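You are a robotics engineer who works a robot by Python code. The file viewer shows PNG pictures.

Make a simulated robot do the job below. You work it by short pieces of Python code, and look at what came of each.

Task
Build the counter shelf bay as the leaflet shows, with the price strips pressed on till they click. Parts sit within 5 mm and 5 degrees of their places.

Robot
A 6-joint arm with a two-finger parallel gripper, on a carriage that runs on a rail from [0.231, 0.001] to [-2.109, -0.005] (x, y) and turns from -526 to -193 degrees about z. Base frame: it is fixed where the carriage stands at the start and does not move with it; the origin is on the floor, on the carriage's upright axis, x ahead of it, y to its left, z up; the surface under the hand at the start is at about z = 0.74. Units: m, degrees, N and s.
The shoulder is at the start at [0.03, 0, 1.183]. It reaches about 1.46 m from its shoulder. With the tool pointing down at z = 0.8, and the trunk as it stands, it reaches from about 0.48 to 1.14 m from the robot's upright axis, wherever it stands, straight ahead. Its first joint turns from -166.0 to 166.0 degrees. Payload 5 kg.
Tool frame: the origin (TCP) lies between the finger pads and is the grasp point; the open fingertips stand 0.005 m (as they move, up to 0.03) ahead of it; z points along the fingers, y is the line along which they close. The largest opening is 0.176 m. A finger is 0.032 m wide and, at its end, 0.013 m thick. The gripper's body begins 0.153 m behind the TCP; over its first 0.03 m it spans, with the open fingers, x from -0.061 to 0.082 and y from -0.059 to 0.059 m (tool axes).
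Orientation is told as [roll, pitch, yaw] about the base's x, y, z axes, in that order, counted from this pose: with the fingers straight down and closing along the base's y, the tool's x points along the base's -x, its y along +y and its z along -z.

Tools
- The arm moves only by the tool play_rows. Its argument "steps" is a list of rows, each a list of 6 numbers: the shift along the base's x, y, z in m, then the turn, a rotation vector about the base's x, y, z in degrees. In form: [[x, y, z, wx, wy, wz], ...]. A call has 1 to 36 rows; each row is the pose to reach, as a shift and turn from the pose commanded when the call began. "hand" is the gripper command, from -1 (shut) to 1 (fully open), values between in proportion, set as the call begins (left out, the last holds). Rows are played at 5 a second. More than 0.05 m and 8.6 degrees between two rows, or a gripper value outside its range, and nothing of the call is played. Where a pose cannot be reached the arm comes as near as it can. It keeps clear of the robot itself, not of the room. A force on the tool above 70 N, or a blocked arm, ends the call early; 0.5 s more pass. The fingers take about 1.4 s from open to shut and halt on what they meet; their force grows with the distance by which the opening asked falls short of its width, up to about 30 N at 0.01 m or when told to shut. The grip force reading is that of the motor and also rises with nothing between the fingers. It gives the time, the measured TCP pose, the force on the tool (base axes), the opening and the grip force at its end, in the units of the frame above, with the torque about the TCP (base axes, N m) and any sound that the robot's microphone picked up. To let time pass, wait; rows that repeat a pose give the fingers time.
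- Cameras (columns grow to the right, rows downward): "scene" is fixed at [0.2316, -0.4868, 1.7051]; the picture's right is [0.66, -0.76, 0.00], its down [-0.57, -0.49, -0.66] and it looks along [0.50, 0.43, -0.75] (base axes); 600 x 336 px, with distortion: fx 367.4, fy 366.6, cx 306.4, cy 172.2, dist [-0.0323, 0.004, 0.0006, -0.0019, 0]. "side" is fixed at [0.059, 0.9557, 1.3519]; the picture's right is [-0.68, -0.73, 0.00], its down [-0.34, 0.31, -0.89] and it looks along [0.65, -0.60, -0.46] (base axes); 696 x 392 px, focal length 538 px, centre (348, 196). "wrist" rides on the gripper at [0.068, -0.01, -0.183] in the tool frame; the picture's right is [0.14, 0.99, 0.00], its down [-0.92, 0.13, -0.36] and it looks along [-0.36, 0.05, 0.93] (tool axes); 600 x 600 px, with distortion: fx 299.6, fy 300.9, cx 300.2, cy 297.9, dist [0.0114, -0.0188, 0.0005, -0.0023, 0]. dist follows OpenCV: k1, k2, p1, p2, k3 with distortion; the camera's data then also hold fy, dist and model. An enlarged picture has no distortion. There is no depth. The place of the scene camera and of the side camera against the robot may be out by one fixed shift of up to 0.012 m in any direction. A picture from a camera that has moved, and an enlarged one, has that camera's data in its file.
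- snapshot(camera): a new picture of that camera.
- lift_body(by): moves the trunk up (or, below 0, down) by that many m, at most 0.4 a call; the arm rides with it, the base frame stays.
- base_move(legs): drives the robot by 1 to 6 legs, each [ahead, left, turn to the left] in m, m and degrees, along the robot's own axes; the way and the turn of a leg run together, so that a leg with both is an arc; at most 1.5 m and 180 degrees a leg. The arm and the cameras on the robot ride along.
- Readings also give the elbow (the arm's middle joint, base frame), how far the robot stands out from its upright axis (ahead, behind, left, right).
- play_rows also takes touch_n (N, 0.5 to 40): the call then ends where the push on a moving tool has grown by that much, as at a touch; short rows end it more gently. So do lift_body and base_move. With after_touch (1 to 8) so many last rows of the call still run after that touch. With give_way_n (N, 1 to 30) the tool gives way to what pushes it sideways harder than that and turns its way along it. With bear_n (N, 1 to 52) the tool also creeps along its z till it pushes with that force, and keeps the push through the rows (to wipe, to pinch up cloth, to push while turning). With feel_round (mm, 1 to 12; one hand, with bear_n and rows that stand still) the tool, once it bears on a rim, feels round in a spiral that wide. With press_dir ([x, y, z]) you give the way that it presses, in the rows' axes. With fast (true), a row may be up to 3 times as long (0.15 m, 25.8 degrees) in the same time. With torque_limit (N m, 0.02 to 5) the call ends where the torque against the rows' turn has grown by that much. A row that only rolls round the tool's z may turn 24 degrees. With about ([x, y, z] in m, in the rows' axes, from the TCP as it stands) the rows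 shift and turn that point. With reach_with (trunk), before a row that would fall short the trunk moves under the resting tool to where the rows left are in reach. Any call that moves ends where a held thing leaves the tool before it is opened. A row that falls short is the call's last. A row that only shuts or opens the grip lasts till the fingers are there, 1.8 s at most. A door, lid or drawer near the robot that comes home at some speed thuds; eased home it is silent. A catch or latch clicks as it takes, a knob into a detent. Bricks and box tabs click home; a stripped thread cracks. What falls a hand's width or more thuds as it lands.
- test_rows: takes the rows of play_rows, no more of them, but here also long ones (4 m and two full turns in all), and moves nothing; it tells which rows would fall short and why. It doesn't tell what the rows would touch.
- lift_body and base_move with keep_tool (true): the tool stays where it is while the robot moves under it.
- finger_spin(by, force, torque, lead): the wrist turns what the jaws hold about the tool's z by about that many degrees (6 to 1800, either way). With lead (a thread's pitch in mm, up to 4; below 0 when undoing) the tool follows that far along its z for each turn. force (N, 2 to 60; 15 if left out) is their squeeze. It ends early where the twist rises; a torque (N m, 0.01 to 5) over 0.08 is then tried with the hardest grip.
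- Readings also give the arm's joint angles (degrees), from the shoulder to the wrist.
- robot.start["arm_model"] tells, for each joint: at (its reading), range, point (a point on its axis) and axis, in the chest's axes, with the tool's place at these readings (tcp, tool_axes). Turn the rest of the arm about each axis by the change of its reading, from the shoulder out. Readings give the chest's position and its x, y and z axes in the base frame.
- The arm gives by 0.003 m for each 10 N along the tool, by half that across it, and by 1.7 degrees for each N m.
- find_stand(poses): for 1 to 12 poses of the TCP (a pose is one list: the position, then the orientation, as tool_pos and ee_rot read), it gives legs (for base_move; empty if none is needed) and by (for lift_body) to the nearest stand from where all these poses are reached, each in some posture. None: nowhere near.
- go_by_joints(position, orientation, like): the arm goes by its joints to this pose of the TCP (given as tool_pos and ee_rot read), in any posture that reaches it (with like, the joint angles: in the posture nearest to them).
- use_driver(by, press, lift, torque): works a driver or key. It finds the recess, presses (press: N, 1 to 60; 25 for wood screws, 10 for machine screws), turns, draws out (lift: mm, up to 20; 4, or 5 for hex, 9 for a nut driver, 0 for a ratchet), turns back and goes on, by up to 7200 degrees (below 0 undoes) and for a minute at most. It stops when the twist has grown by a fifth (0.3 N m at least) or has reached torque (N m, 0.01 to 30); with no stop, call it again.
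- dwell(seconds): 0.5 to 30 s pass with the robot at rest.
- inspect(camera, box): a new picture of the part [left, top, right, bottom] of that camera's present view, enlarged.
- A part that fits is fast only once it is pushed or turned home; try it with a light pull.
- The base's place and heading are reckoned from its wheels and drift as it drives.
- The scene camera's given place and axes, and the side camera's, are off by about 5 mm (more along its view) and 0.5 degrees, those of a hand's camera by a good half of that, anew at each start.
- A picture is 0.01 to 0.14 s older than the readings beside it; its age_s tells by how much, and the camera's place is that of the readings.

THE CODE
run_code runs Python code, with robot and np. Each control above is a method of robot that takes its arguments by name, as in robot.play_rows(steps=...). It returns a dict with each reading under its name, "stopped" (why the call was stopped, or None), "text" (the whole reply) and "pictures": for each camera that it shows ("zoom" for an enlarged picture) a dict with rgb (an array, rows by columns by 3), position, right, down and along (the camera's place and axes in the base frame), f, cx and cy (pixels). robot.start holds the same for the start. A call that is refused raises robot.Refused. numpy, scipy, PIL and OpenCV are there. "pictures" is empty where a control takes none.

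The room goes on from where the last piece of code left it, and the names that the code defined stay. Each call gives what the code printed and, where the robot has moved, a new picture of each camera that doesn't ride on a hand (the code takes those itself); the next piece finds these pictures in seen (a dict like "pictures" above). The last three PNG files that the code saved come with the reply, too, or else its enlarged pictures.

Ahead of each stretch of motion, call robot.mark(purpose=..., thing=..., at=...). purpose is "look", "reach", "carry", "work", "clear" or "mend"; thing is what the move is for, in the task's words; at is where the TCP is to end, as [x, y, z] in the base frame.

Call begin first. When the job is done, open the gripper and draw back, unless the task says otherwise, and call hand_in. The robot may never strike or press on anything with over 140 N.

Request:
begin()

```text
The code runs in /workdir/runs/start0.
time: 0.0
tool_pos: [0.7114, -0.2575, 1.0499]
ee_rot: [0.1, 0.0, 0.0]
wrist_force: [-0.5, 0.4, -0.7]
wrist_torque: [-0.03, 0.01, 0.02]
finger_gap: 0.176
finger_force: 0.1
joint angles: [20.8, 32.3, 0.0, 106.6, 0.0, 41.1, -20.8]
elbow: [0.3895, -0.138, 1.7068]
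trunk travel left (down, up): [-0.15, 0.2]
robot x, y, heading: [0.0003, -0.0016, 0.2]
stands out: [0.78, 2.339, 0.342, 0.379]
chest position: [0.0004, 0.0008, 1.1813]
chest axes: [[1.0, 0.0, 0.0], [0.0, 1.0, 0.0], [0.0, 0.0, 1.0]]
at 0 s; pictures: scene, side
```

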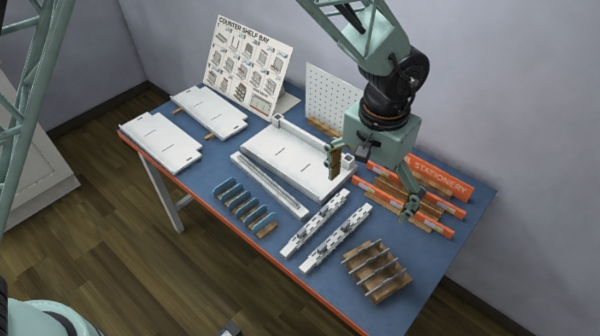

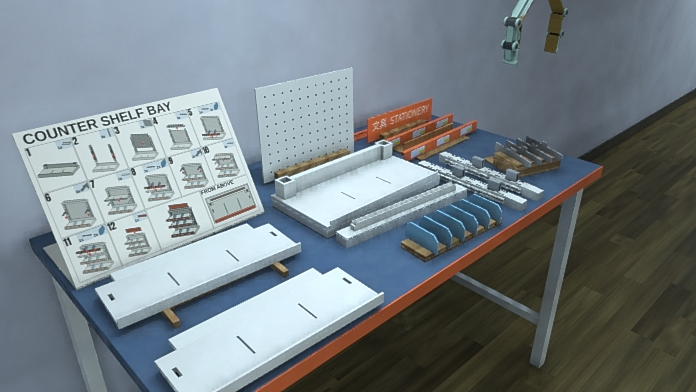

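```python
import cv2, json
from PIL import Image
print(robot.start.keys())
print(robot.start['arm_model'])
for k,v in robot.start['pictures'].items():
    print(k,{a:(b if a!='rgb' else b.shape) for a,b in v.items()})
def save(p,name):
    Image.fromarray(p['rgb'] if isinstance(p,dict) else p).save(name)
def zoom(cam,box,name=None):
    r=robot.inspect(camera=cam,box=box)
    p=r['pictures']['zoom']
    if name: save(p,name)
    return p
p=zoom('side',[5,80,270,295],'z1.png'); print(p['rgb'].shape, {a:b for a,b in p.items() if a!='rgb'})
p=zoom('side',[15,110,135,210],'z2.png')
p=zoom('side',[110,90,250,200],'z3.png')
```

```text
dict_keys(['stopped', 'text', 'time', 'tool_pos', 'ee_rot', 'wrist_force', 'wrist_torque', 'finger_gap', 'finger_force', 'joint angles', 'elbow', 'trunk travel left (down, up)', 'robot x, y, heading', 'stands out', 'chest position', 'chest axes', 'pictures', 'arm_model'])
{'at': [20.79, 32.33, 0.0, 106.58, 0.0, 41.08, -20.79], 'range': [[-164.0, 164.0], [-84.0, 118.0], [0.0, 0.0], [2.0, 147.0], [-164.0, 164.0], [-115.0, 115.0], [-172.0, 172.0]], 'point': [[0.03, 0.0, -0.178], [0.03, 0.0, 0.0], [0.1274, -0.037, 0.1647], [0.3903, -0.1368, 0.5248], [0.5145, -0.1839, 0.441], [0.7111, -0.2585, 0.1999], [0.7111, -0.2585, 0.1299]], 'axis': [[0.0, 0.0, -1.0], [0.3549, 0.9349, 0.0], [0.0, 0.0, 0.0], [0.3549, 0.9349, 0.0], [0.6144, -0.2332, -0.7537], [0.3549, 0.9349, 0.0], [0.0, 0.0, -1.0]], 'slides': [False, False, False, False, False, False, False], 'tcp': [0.7111, -0.2586, -0.1331], 'tool_axes': [[-1.0, -0.0001, 0.0], [-0.0001, 1.0, 0.0], [0.0, 0.0, -1.0]]}
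scene {'position': array([ 0.2316, -0.4868,  1.7051]), 'right': array([ 0.6553, -0.7554,  0.    ]), 'down': array([-0.5657, -0.4907, -0.6627]), 'along': array([ 0.5006,  0.4343, -0.7489]), 'f': 367.4, 'cx': 306.4, 'cy': 172.2, 'fy': 366.6, 'dist': array([-0.0323,  0.004 ,  0.0006, -0.0019,  0.    ]), 'model': 'radial', 'age_s': 0.018, 'rgb': (336, 600, 3)}
wrist {'position': array([ 0.6439, -0.268 ,  1.2336]), 'right': array([-1.372e-01,  9.906e-01,  8.000e-04]), 'down': array([0.9229, 0.1275, 0.3633]), 'along': array([ 0.3598,  0.0507, -0.9316]), 'f': 299.6, 'cx': 300.2, 'cy': 297.9, 'fy': 300.9, 'dist': array([ 0.0114, -0.0188,  0.0005, -0.0023,  0.    ]), 'model': 'radial', 'age_s': 0.042, 'rgb': (600, 600, 3)}
side {'position': array([0.059 , 0.9557, 1.3519]), 'right': array([-0.6792, -0.734 ,  0.    ]), 'down': array([-0.3382,  0.3129, -0.8875]), 'along': array([ 0.6514, -0.6028, -0.4607]), 'f': 538.5, 'cx': 348.0, 'cy': 196.0, 'age_s': 0.019, 'rgb': (392, 696, 3)}
(392, 696, 3) {'position': array([0.059 , 0.9557, 1.3519]), 'right': array([-0.6792, -0.734 ,  0.    ]), 'down': array([-0.3382,  0.3129, -0.8875]), 'along': array([ 0.6514, -0.6028, -0.4607]), 'f': 981.8, 'cx': 634.5, 'cy': 211.5, 'age_s': 0.019}
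at 0 s; pictures: z1.png, z2.png, z3.png
```

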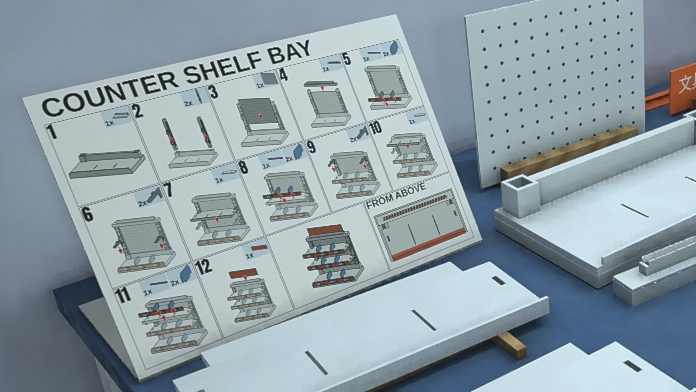

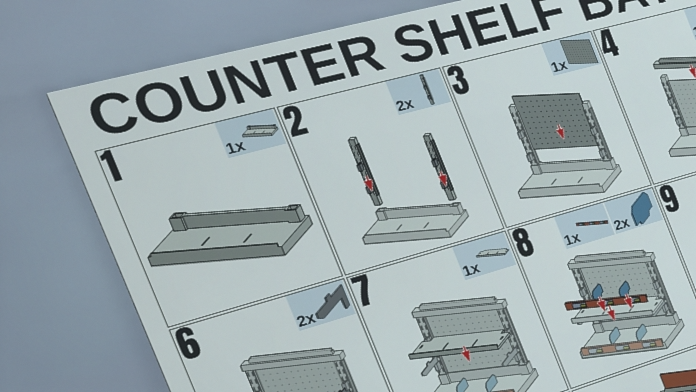

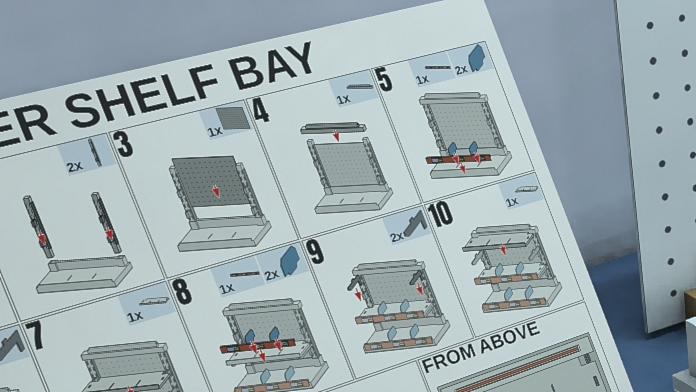

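```python
def mosaic(cam,box,s=6):
    # returns a pinhole image at s x of region box, plus camera dict
    base=robot.start['pictures'][cam] if cam!='wrist' else robot.start['pictures'][cam]
    H,W=base['rgb'].shape[:2]
    f0=base['f']*s
    l,t,r,b=box
    bw,bh=W/s,H/s
    nx=int(np.ceil((r-l)/(bw*0.9))); ny=int(np.ceil((b-t)/(bh*0.9)))
    cx0=(base['cx']-l)*s; cy0=(base['cy']-t)*s
    OW,OH=int((r-l)*s),int((b-t)*s)
    out=np.zeros((OH,OW,3),np.uint8)
    for j in range(ny):
        for i in range(nx):
            x0=l+ (0 if nx==1 else i*((r-l)-bw)/(nx-1)); y0=t+(0 if ny==1 else j*((b-t)-bh)/(ny-1))
            x0=min(max(x0,0),W-bw); y0=min(max(y0,0),H-bh)
            p=robot.inspect(camera=cam,box=[float(x0),float(y0),float(x0+bw),float(y0+bh)])['pictures']['zoom']
            k=f0/p['f']
            M=np.array([[k,0,cx0-k*p['cx']],[0,k,cy0-k*p['cy']]])
            w=cv2.warpAffine(p['rgb'],M,(OW,OH),flags=cv2.INTER_LINEAR)
            m=cv2.warpAffine(np.ones(p['rgb'].shape[:2],np.uint8)*255,M,(OW,OH))>254
            out[m]=w[m]
    c={k:p[k] for k in ['position','right','down','along']}
    c.update(f=f0,cx=cx0,cy=cy0,rgb=out)
    return c
lf=mosaic('side',[5,80,275,300])
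print(lf['rgb'].shape)
save(lf,'lf.png')
src=np.float32([[13-5,133-80],[218-5,88-80],[265-5,212-80],[79-5,289-80]])*6
Hm=cv2.getPerspectiveTransform(src,np.float32([[0,0],[2000,0],[2000,1450],[0,1450]]))
lfr=cv2.warpPerspective(lf['rgb'],Hm,(2000,1450),flags=cv2.INTER_CUBIC)
save(lfr,'lfr.png')
```

```text
(1320, 1620, 3)
at 0 s; pictures: lf.png, lfr.png
```

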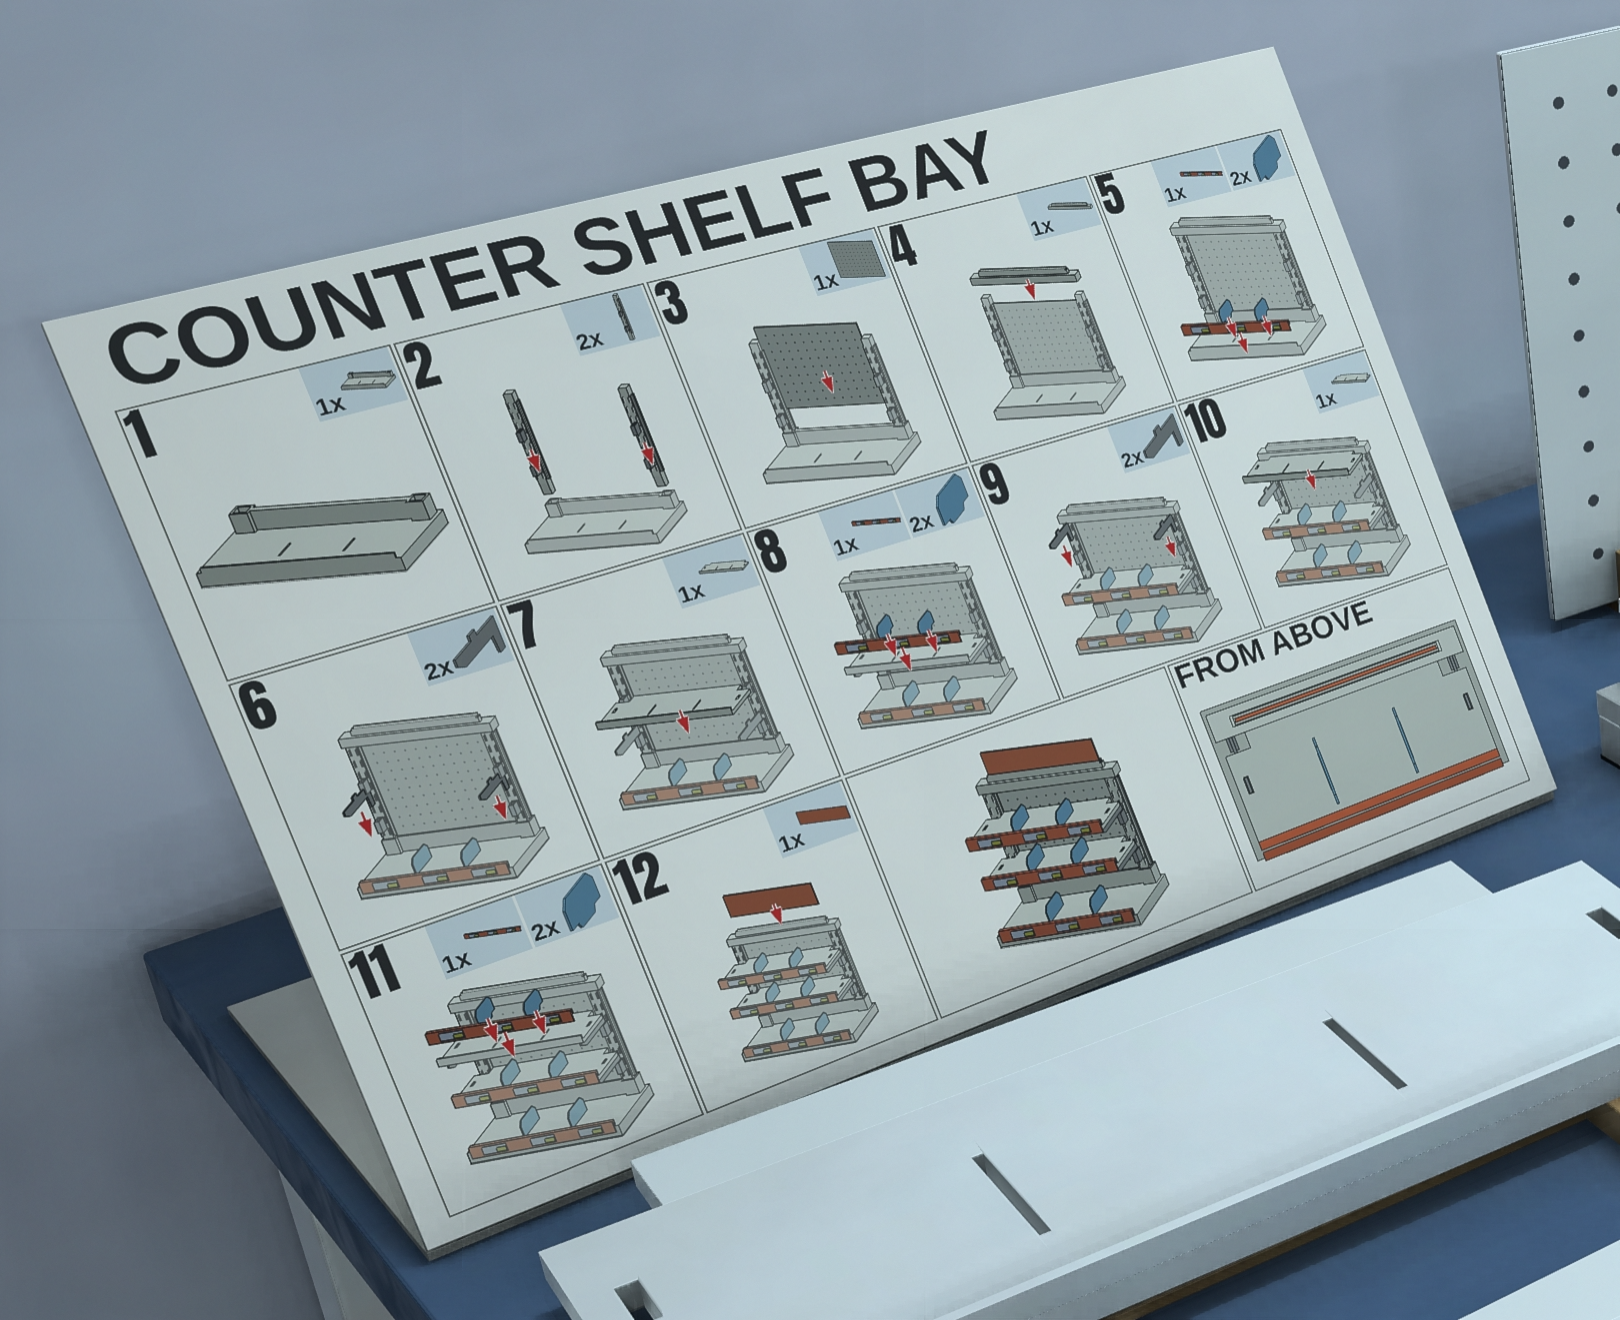

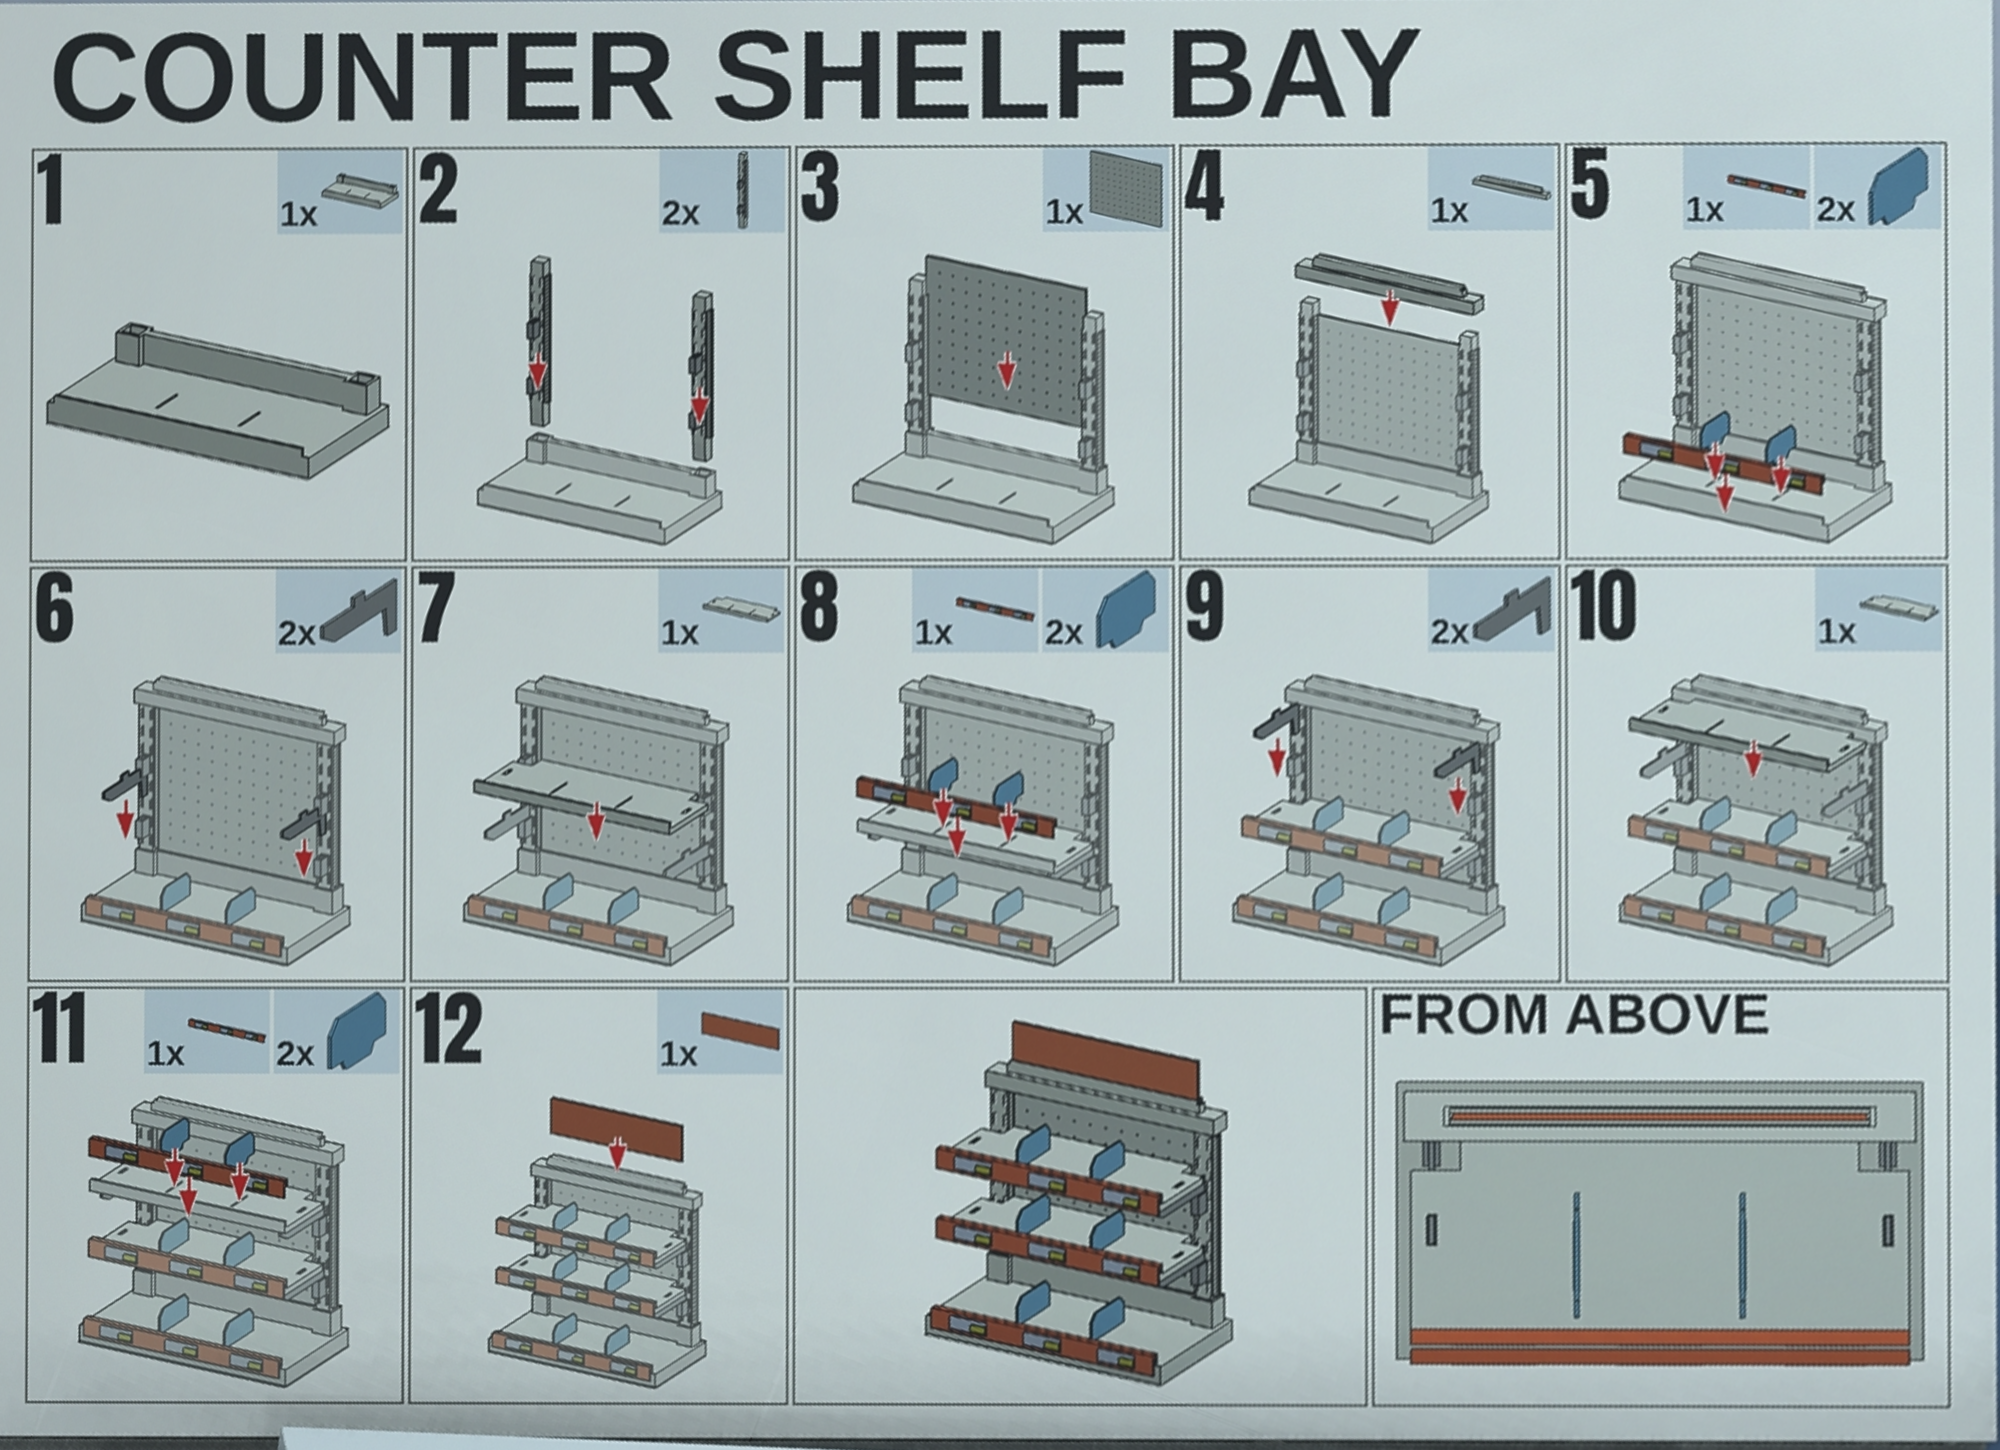

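```python
sd=mosaic('side',[240,50,620,290])
save(sd,'sd.png')
sc=mosaic('scene',[200,50,510,336])
save(sc,'sc.png')
w0=robot.snapshot(camera='wrist')['pictures']['wrist']
save(w0,'w0.png')
```

```text
at 0 s; pictures: sc.png, w0.png
```

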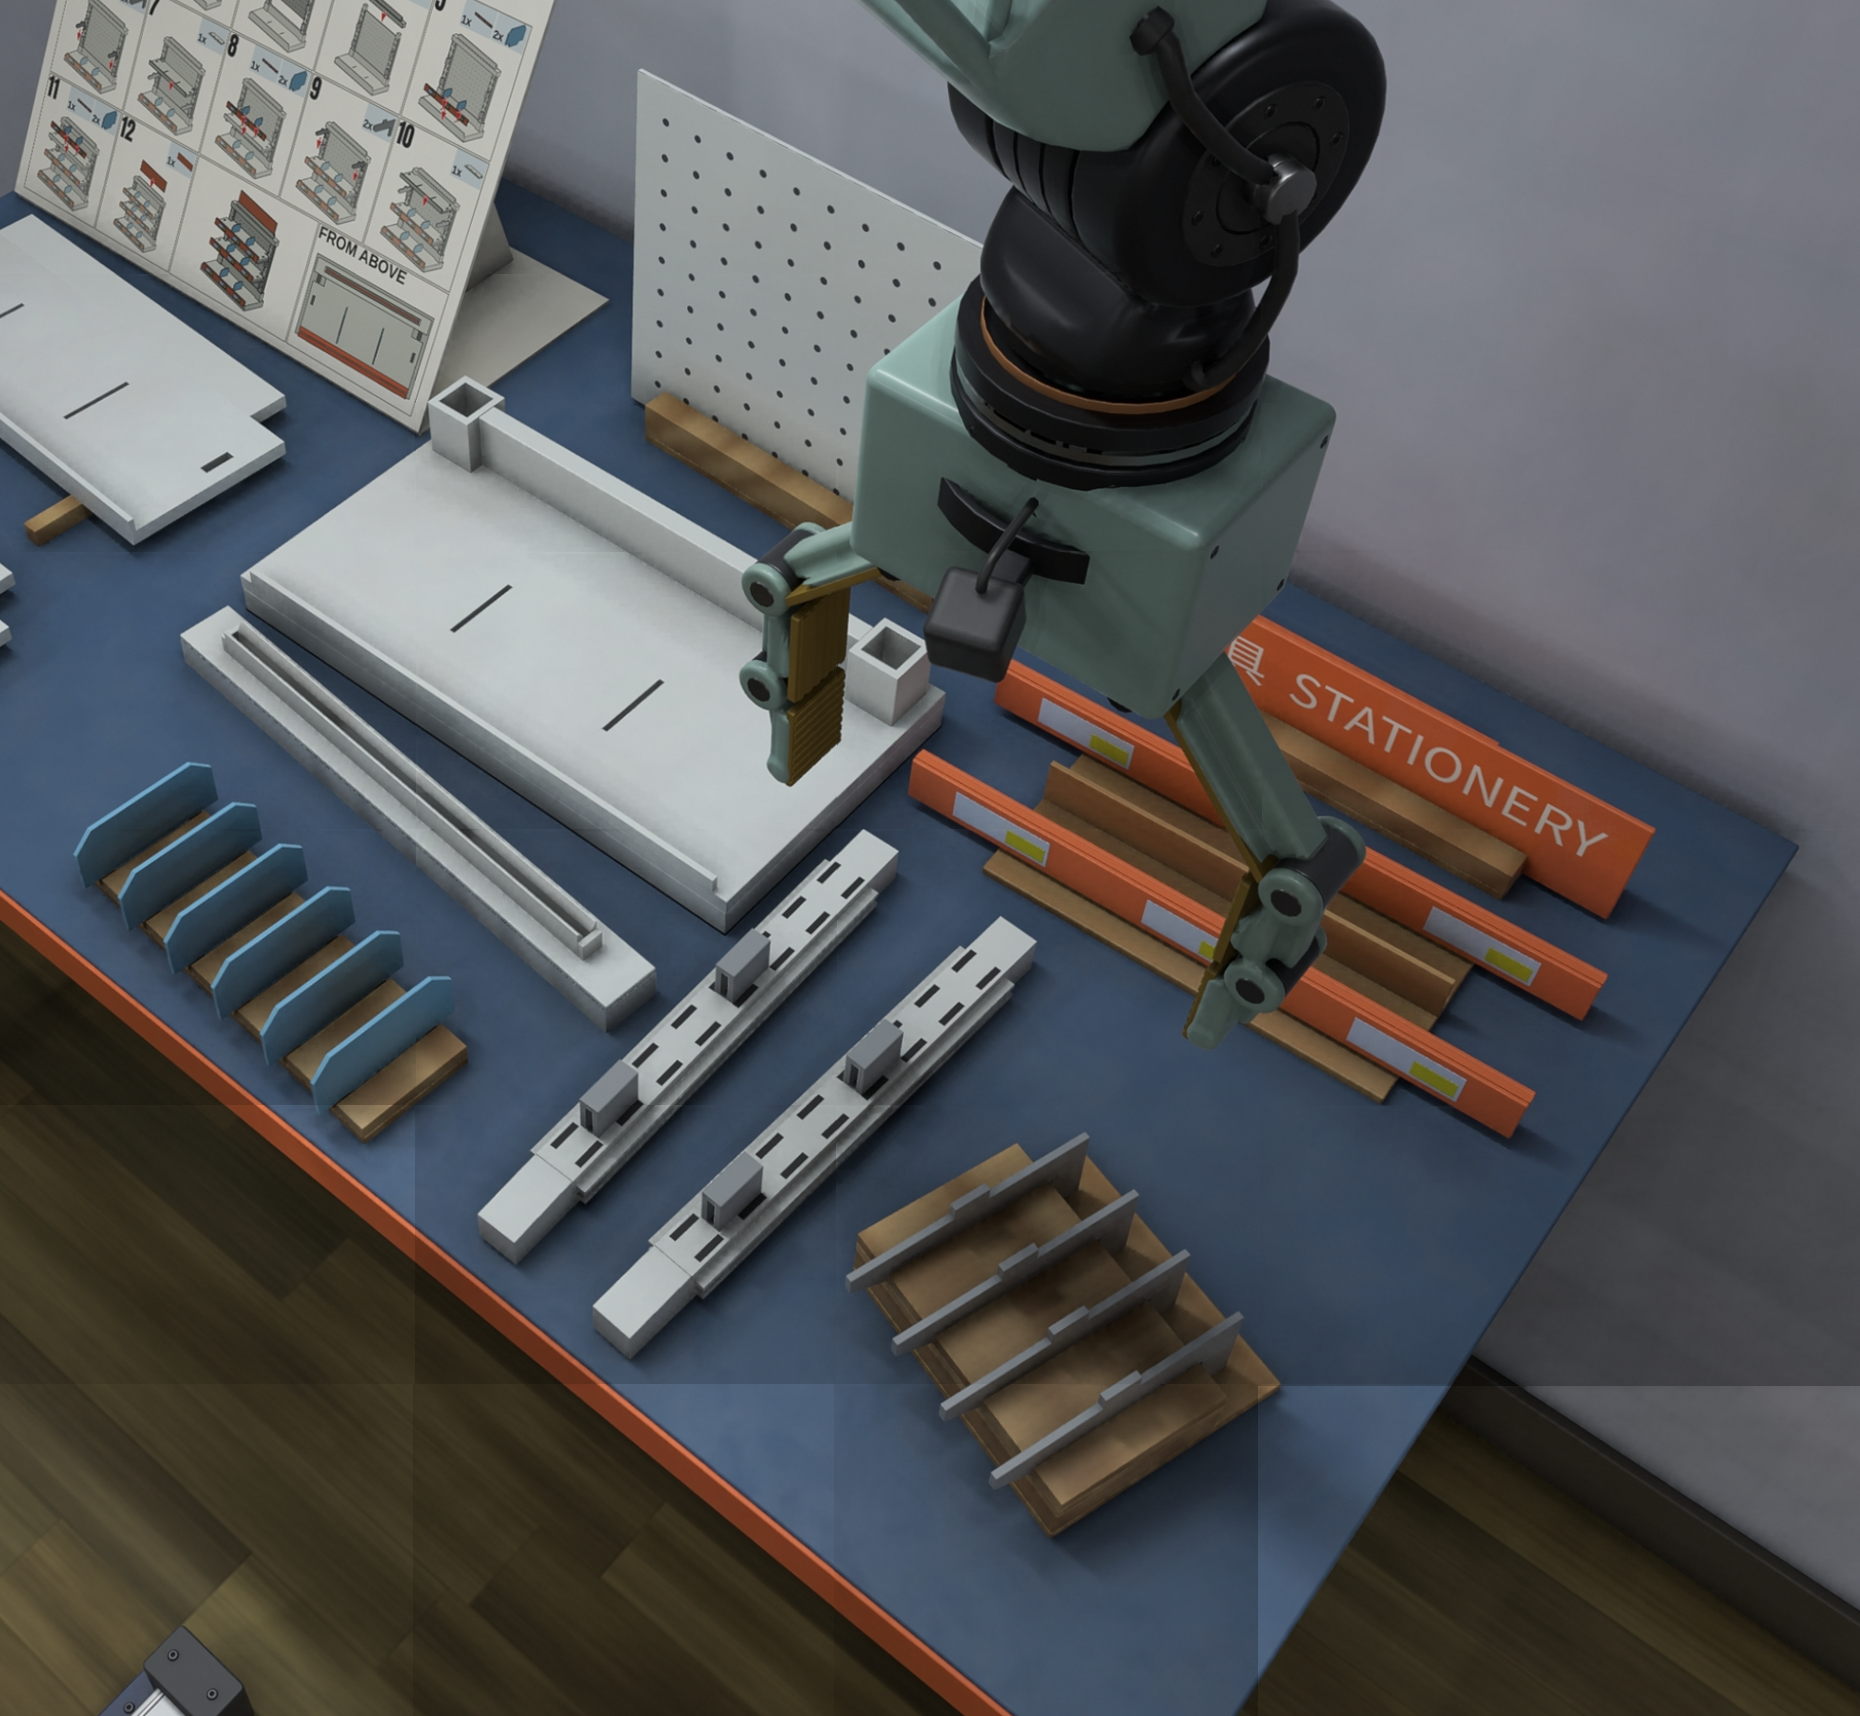

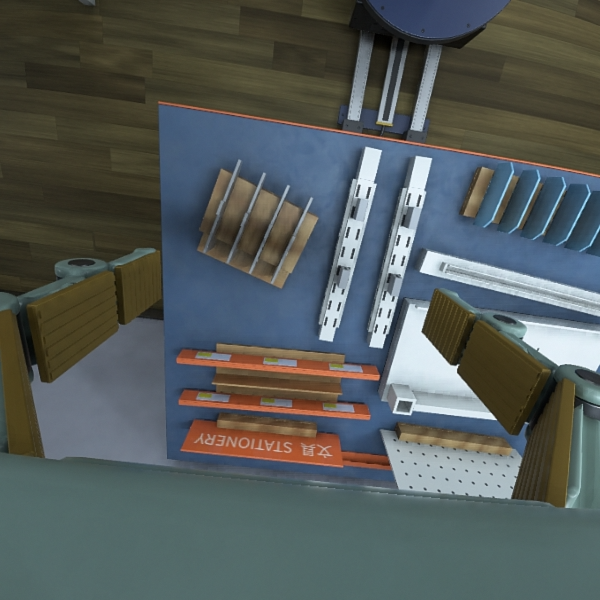

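View /workdir/runs/start0/sd.png

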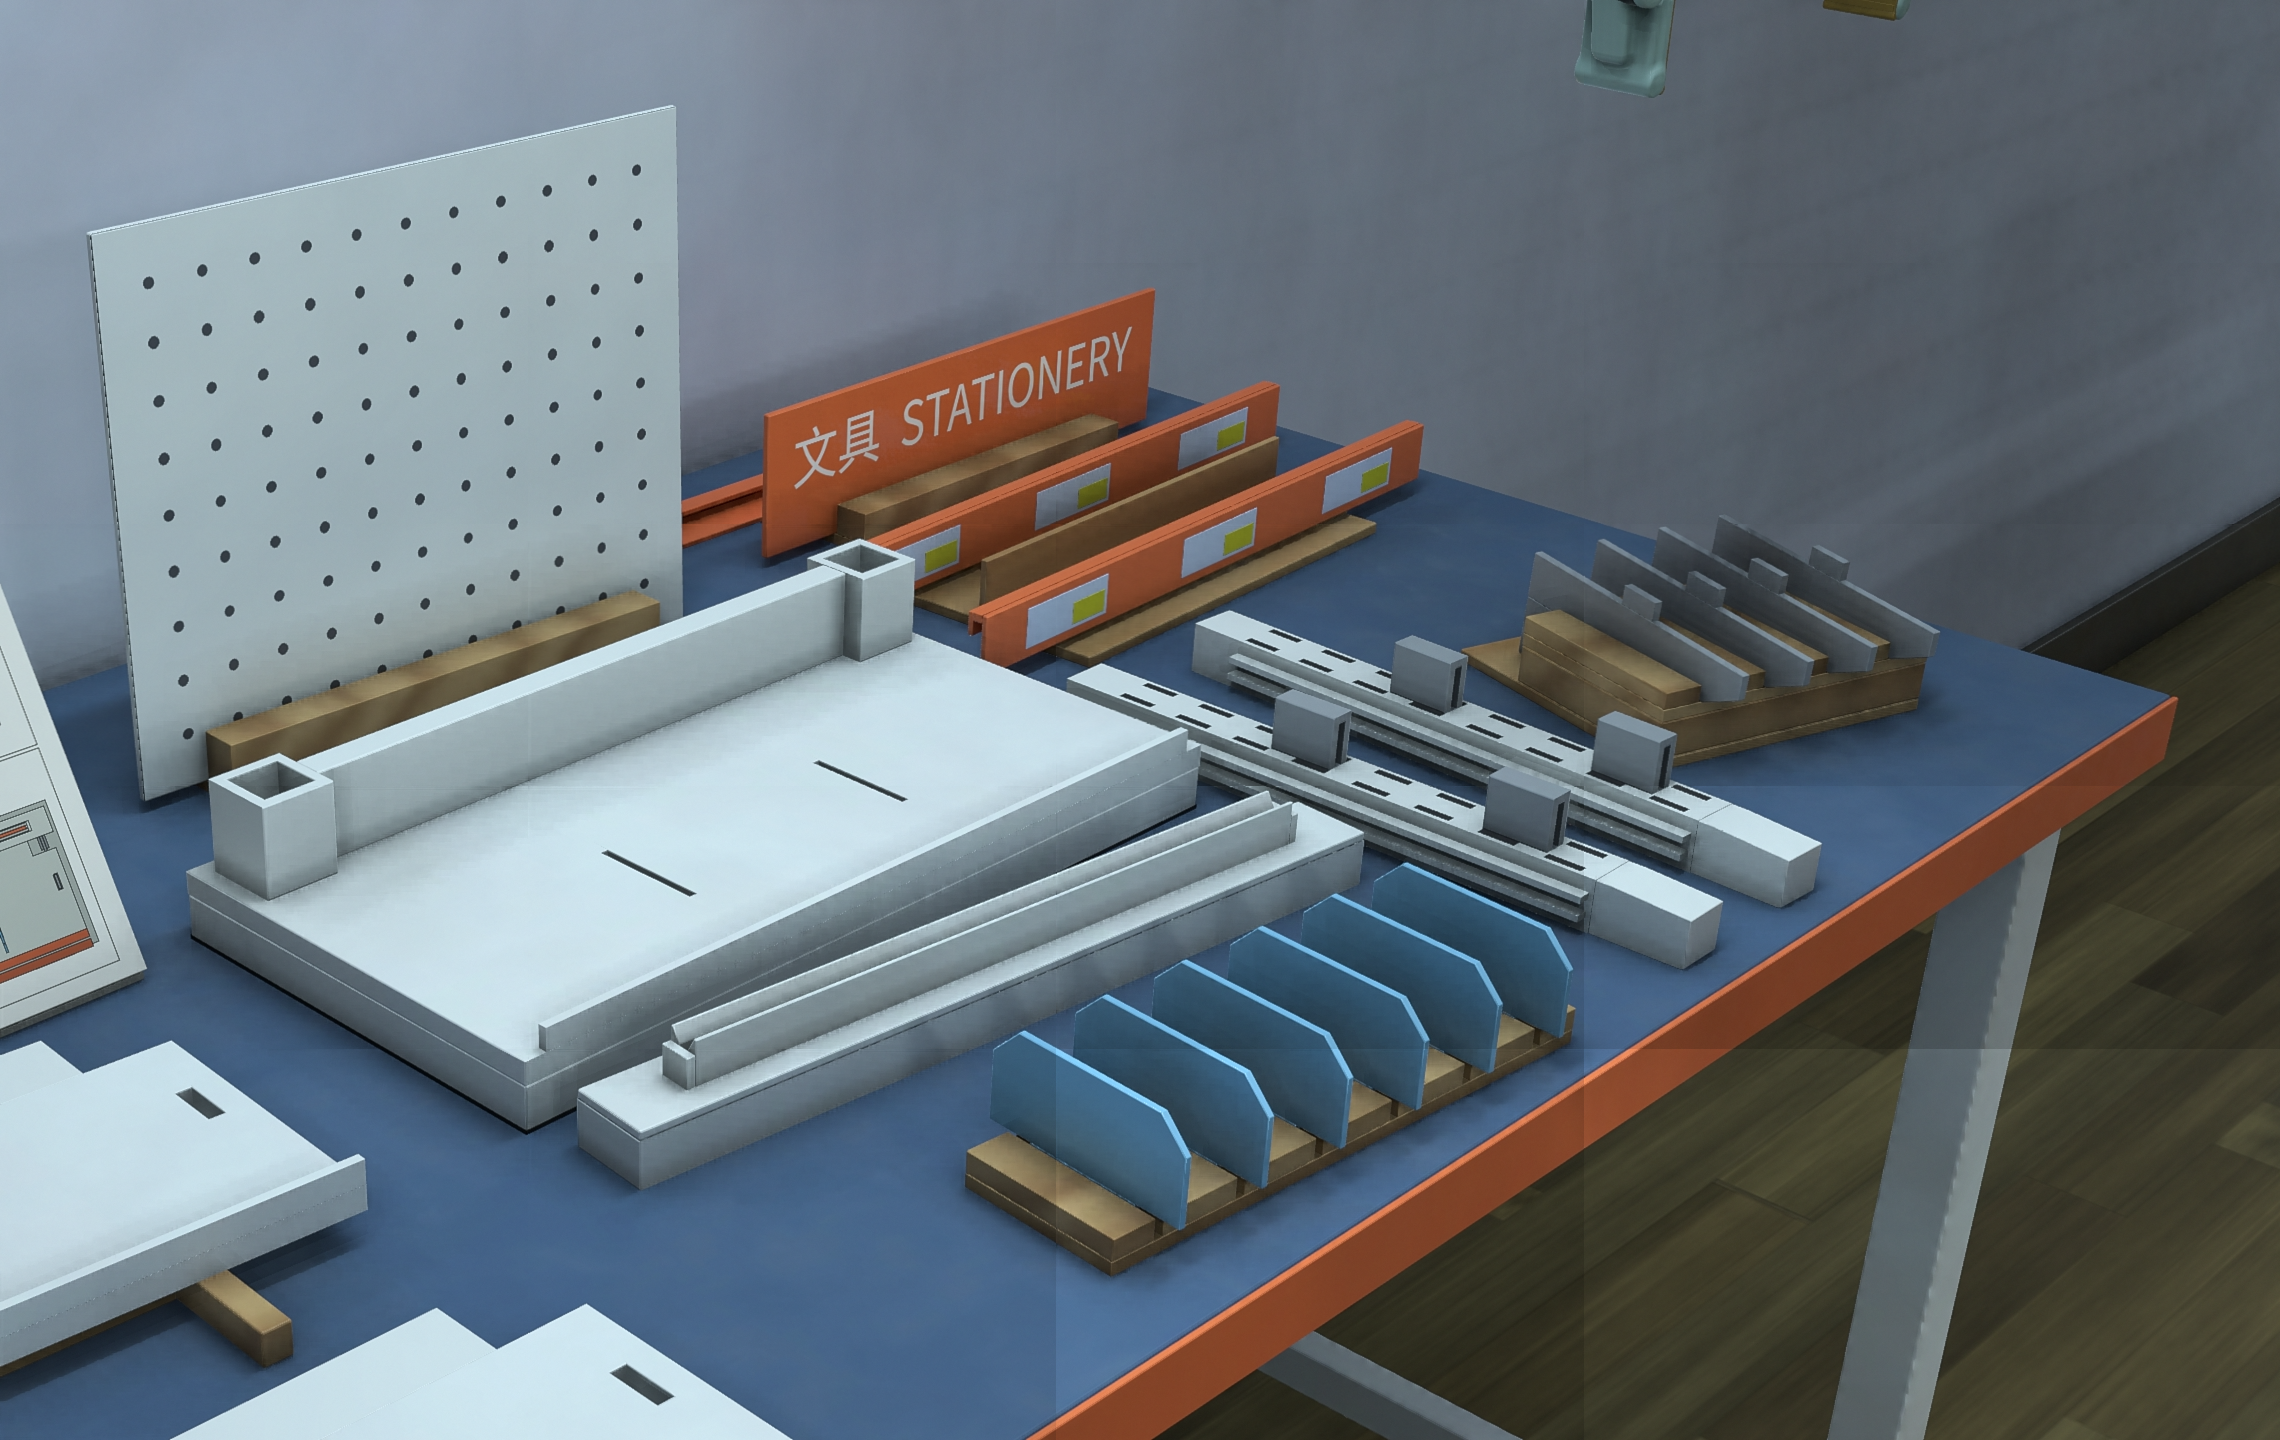

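```python
wm=mosaic('wrist',[150,100,600,510],s=5)
save(wm,'wm.png')
sc2=mosaic('scene',[100,60,270,200])
save(sc2,'sc2.png')
sd2=mosaic('side',[70,200,400,392])
save(sd2,'sd2.png')
```

```text
at 0 s; pictures: sc2.png, sd2.png
```

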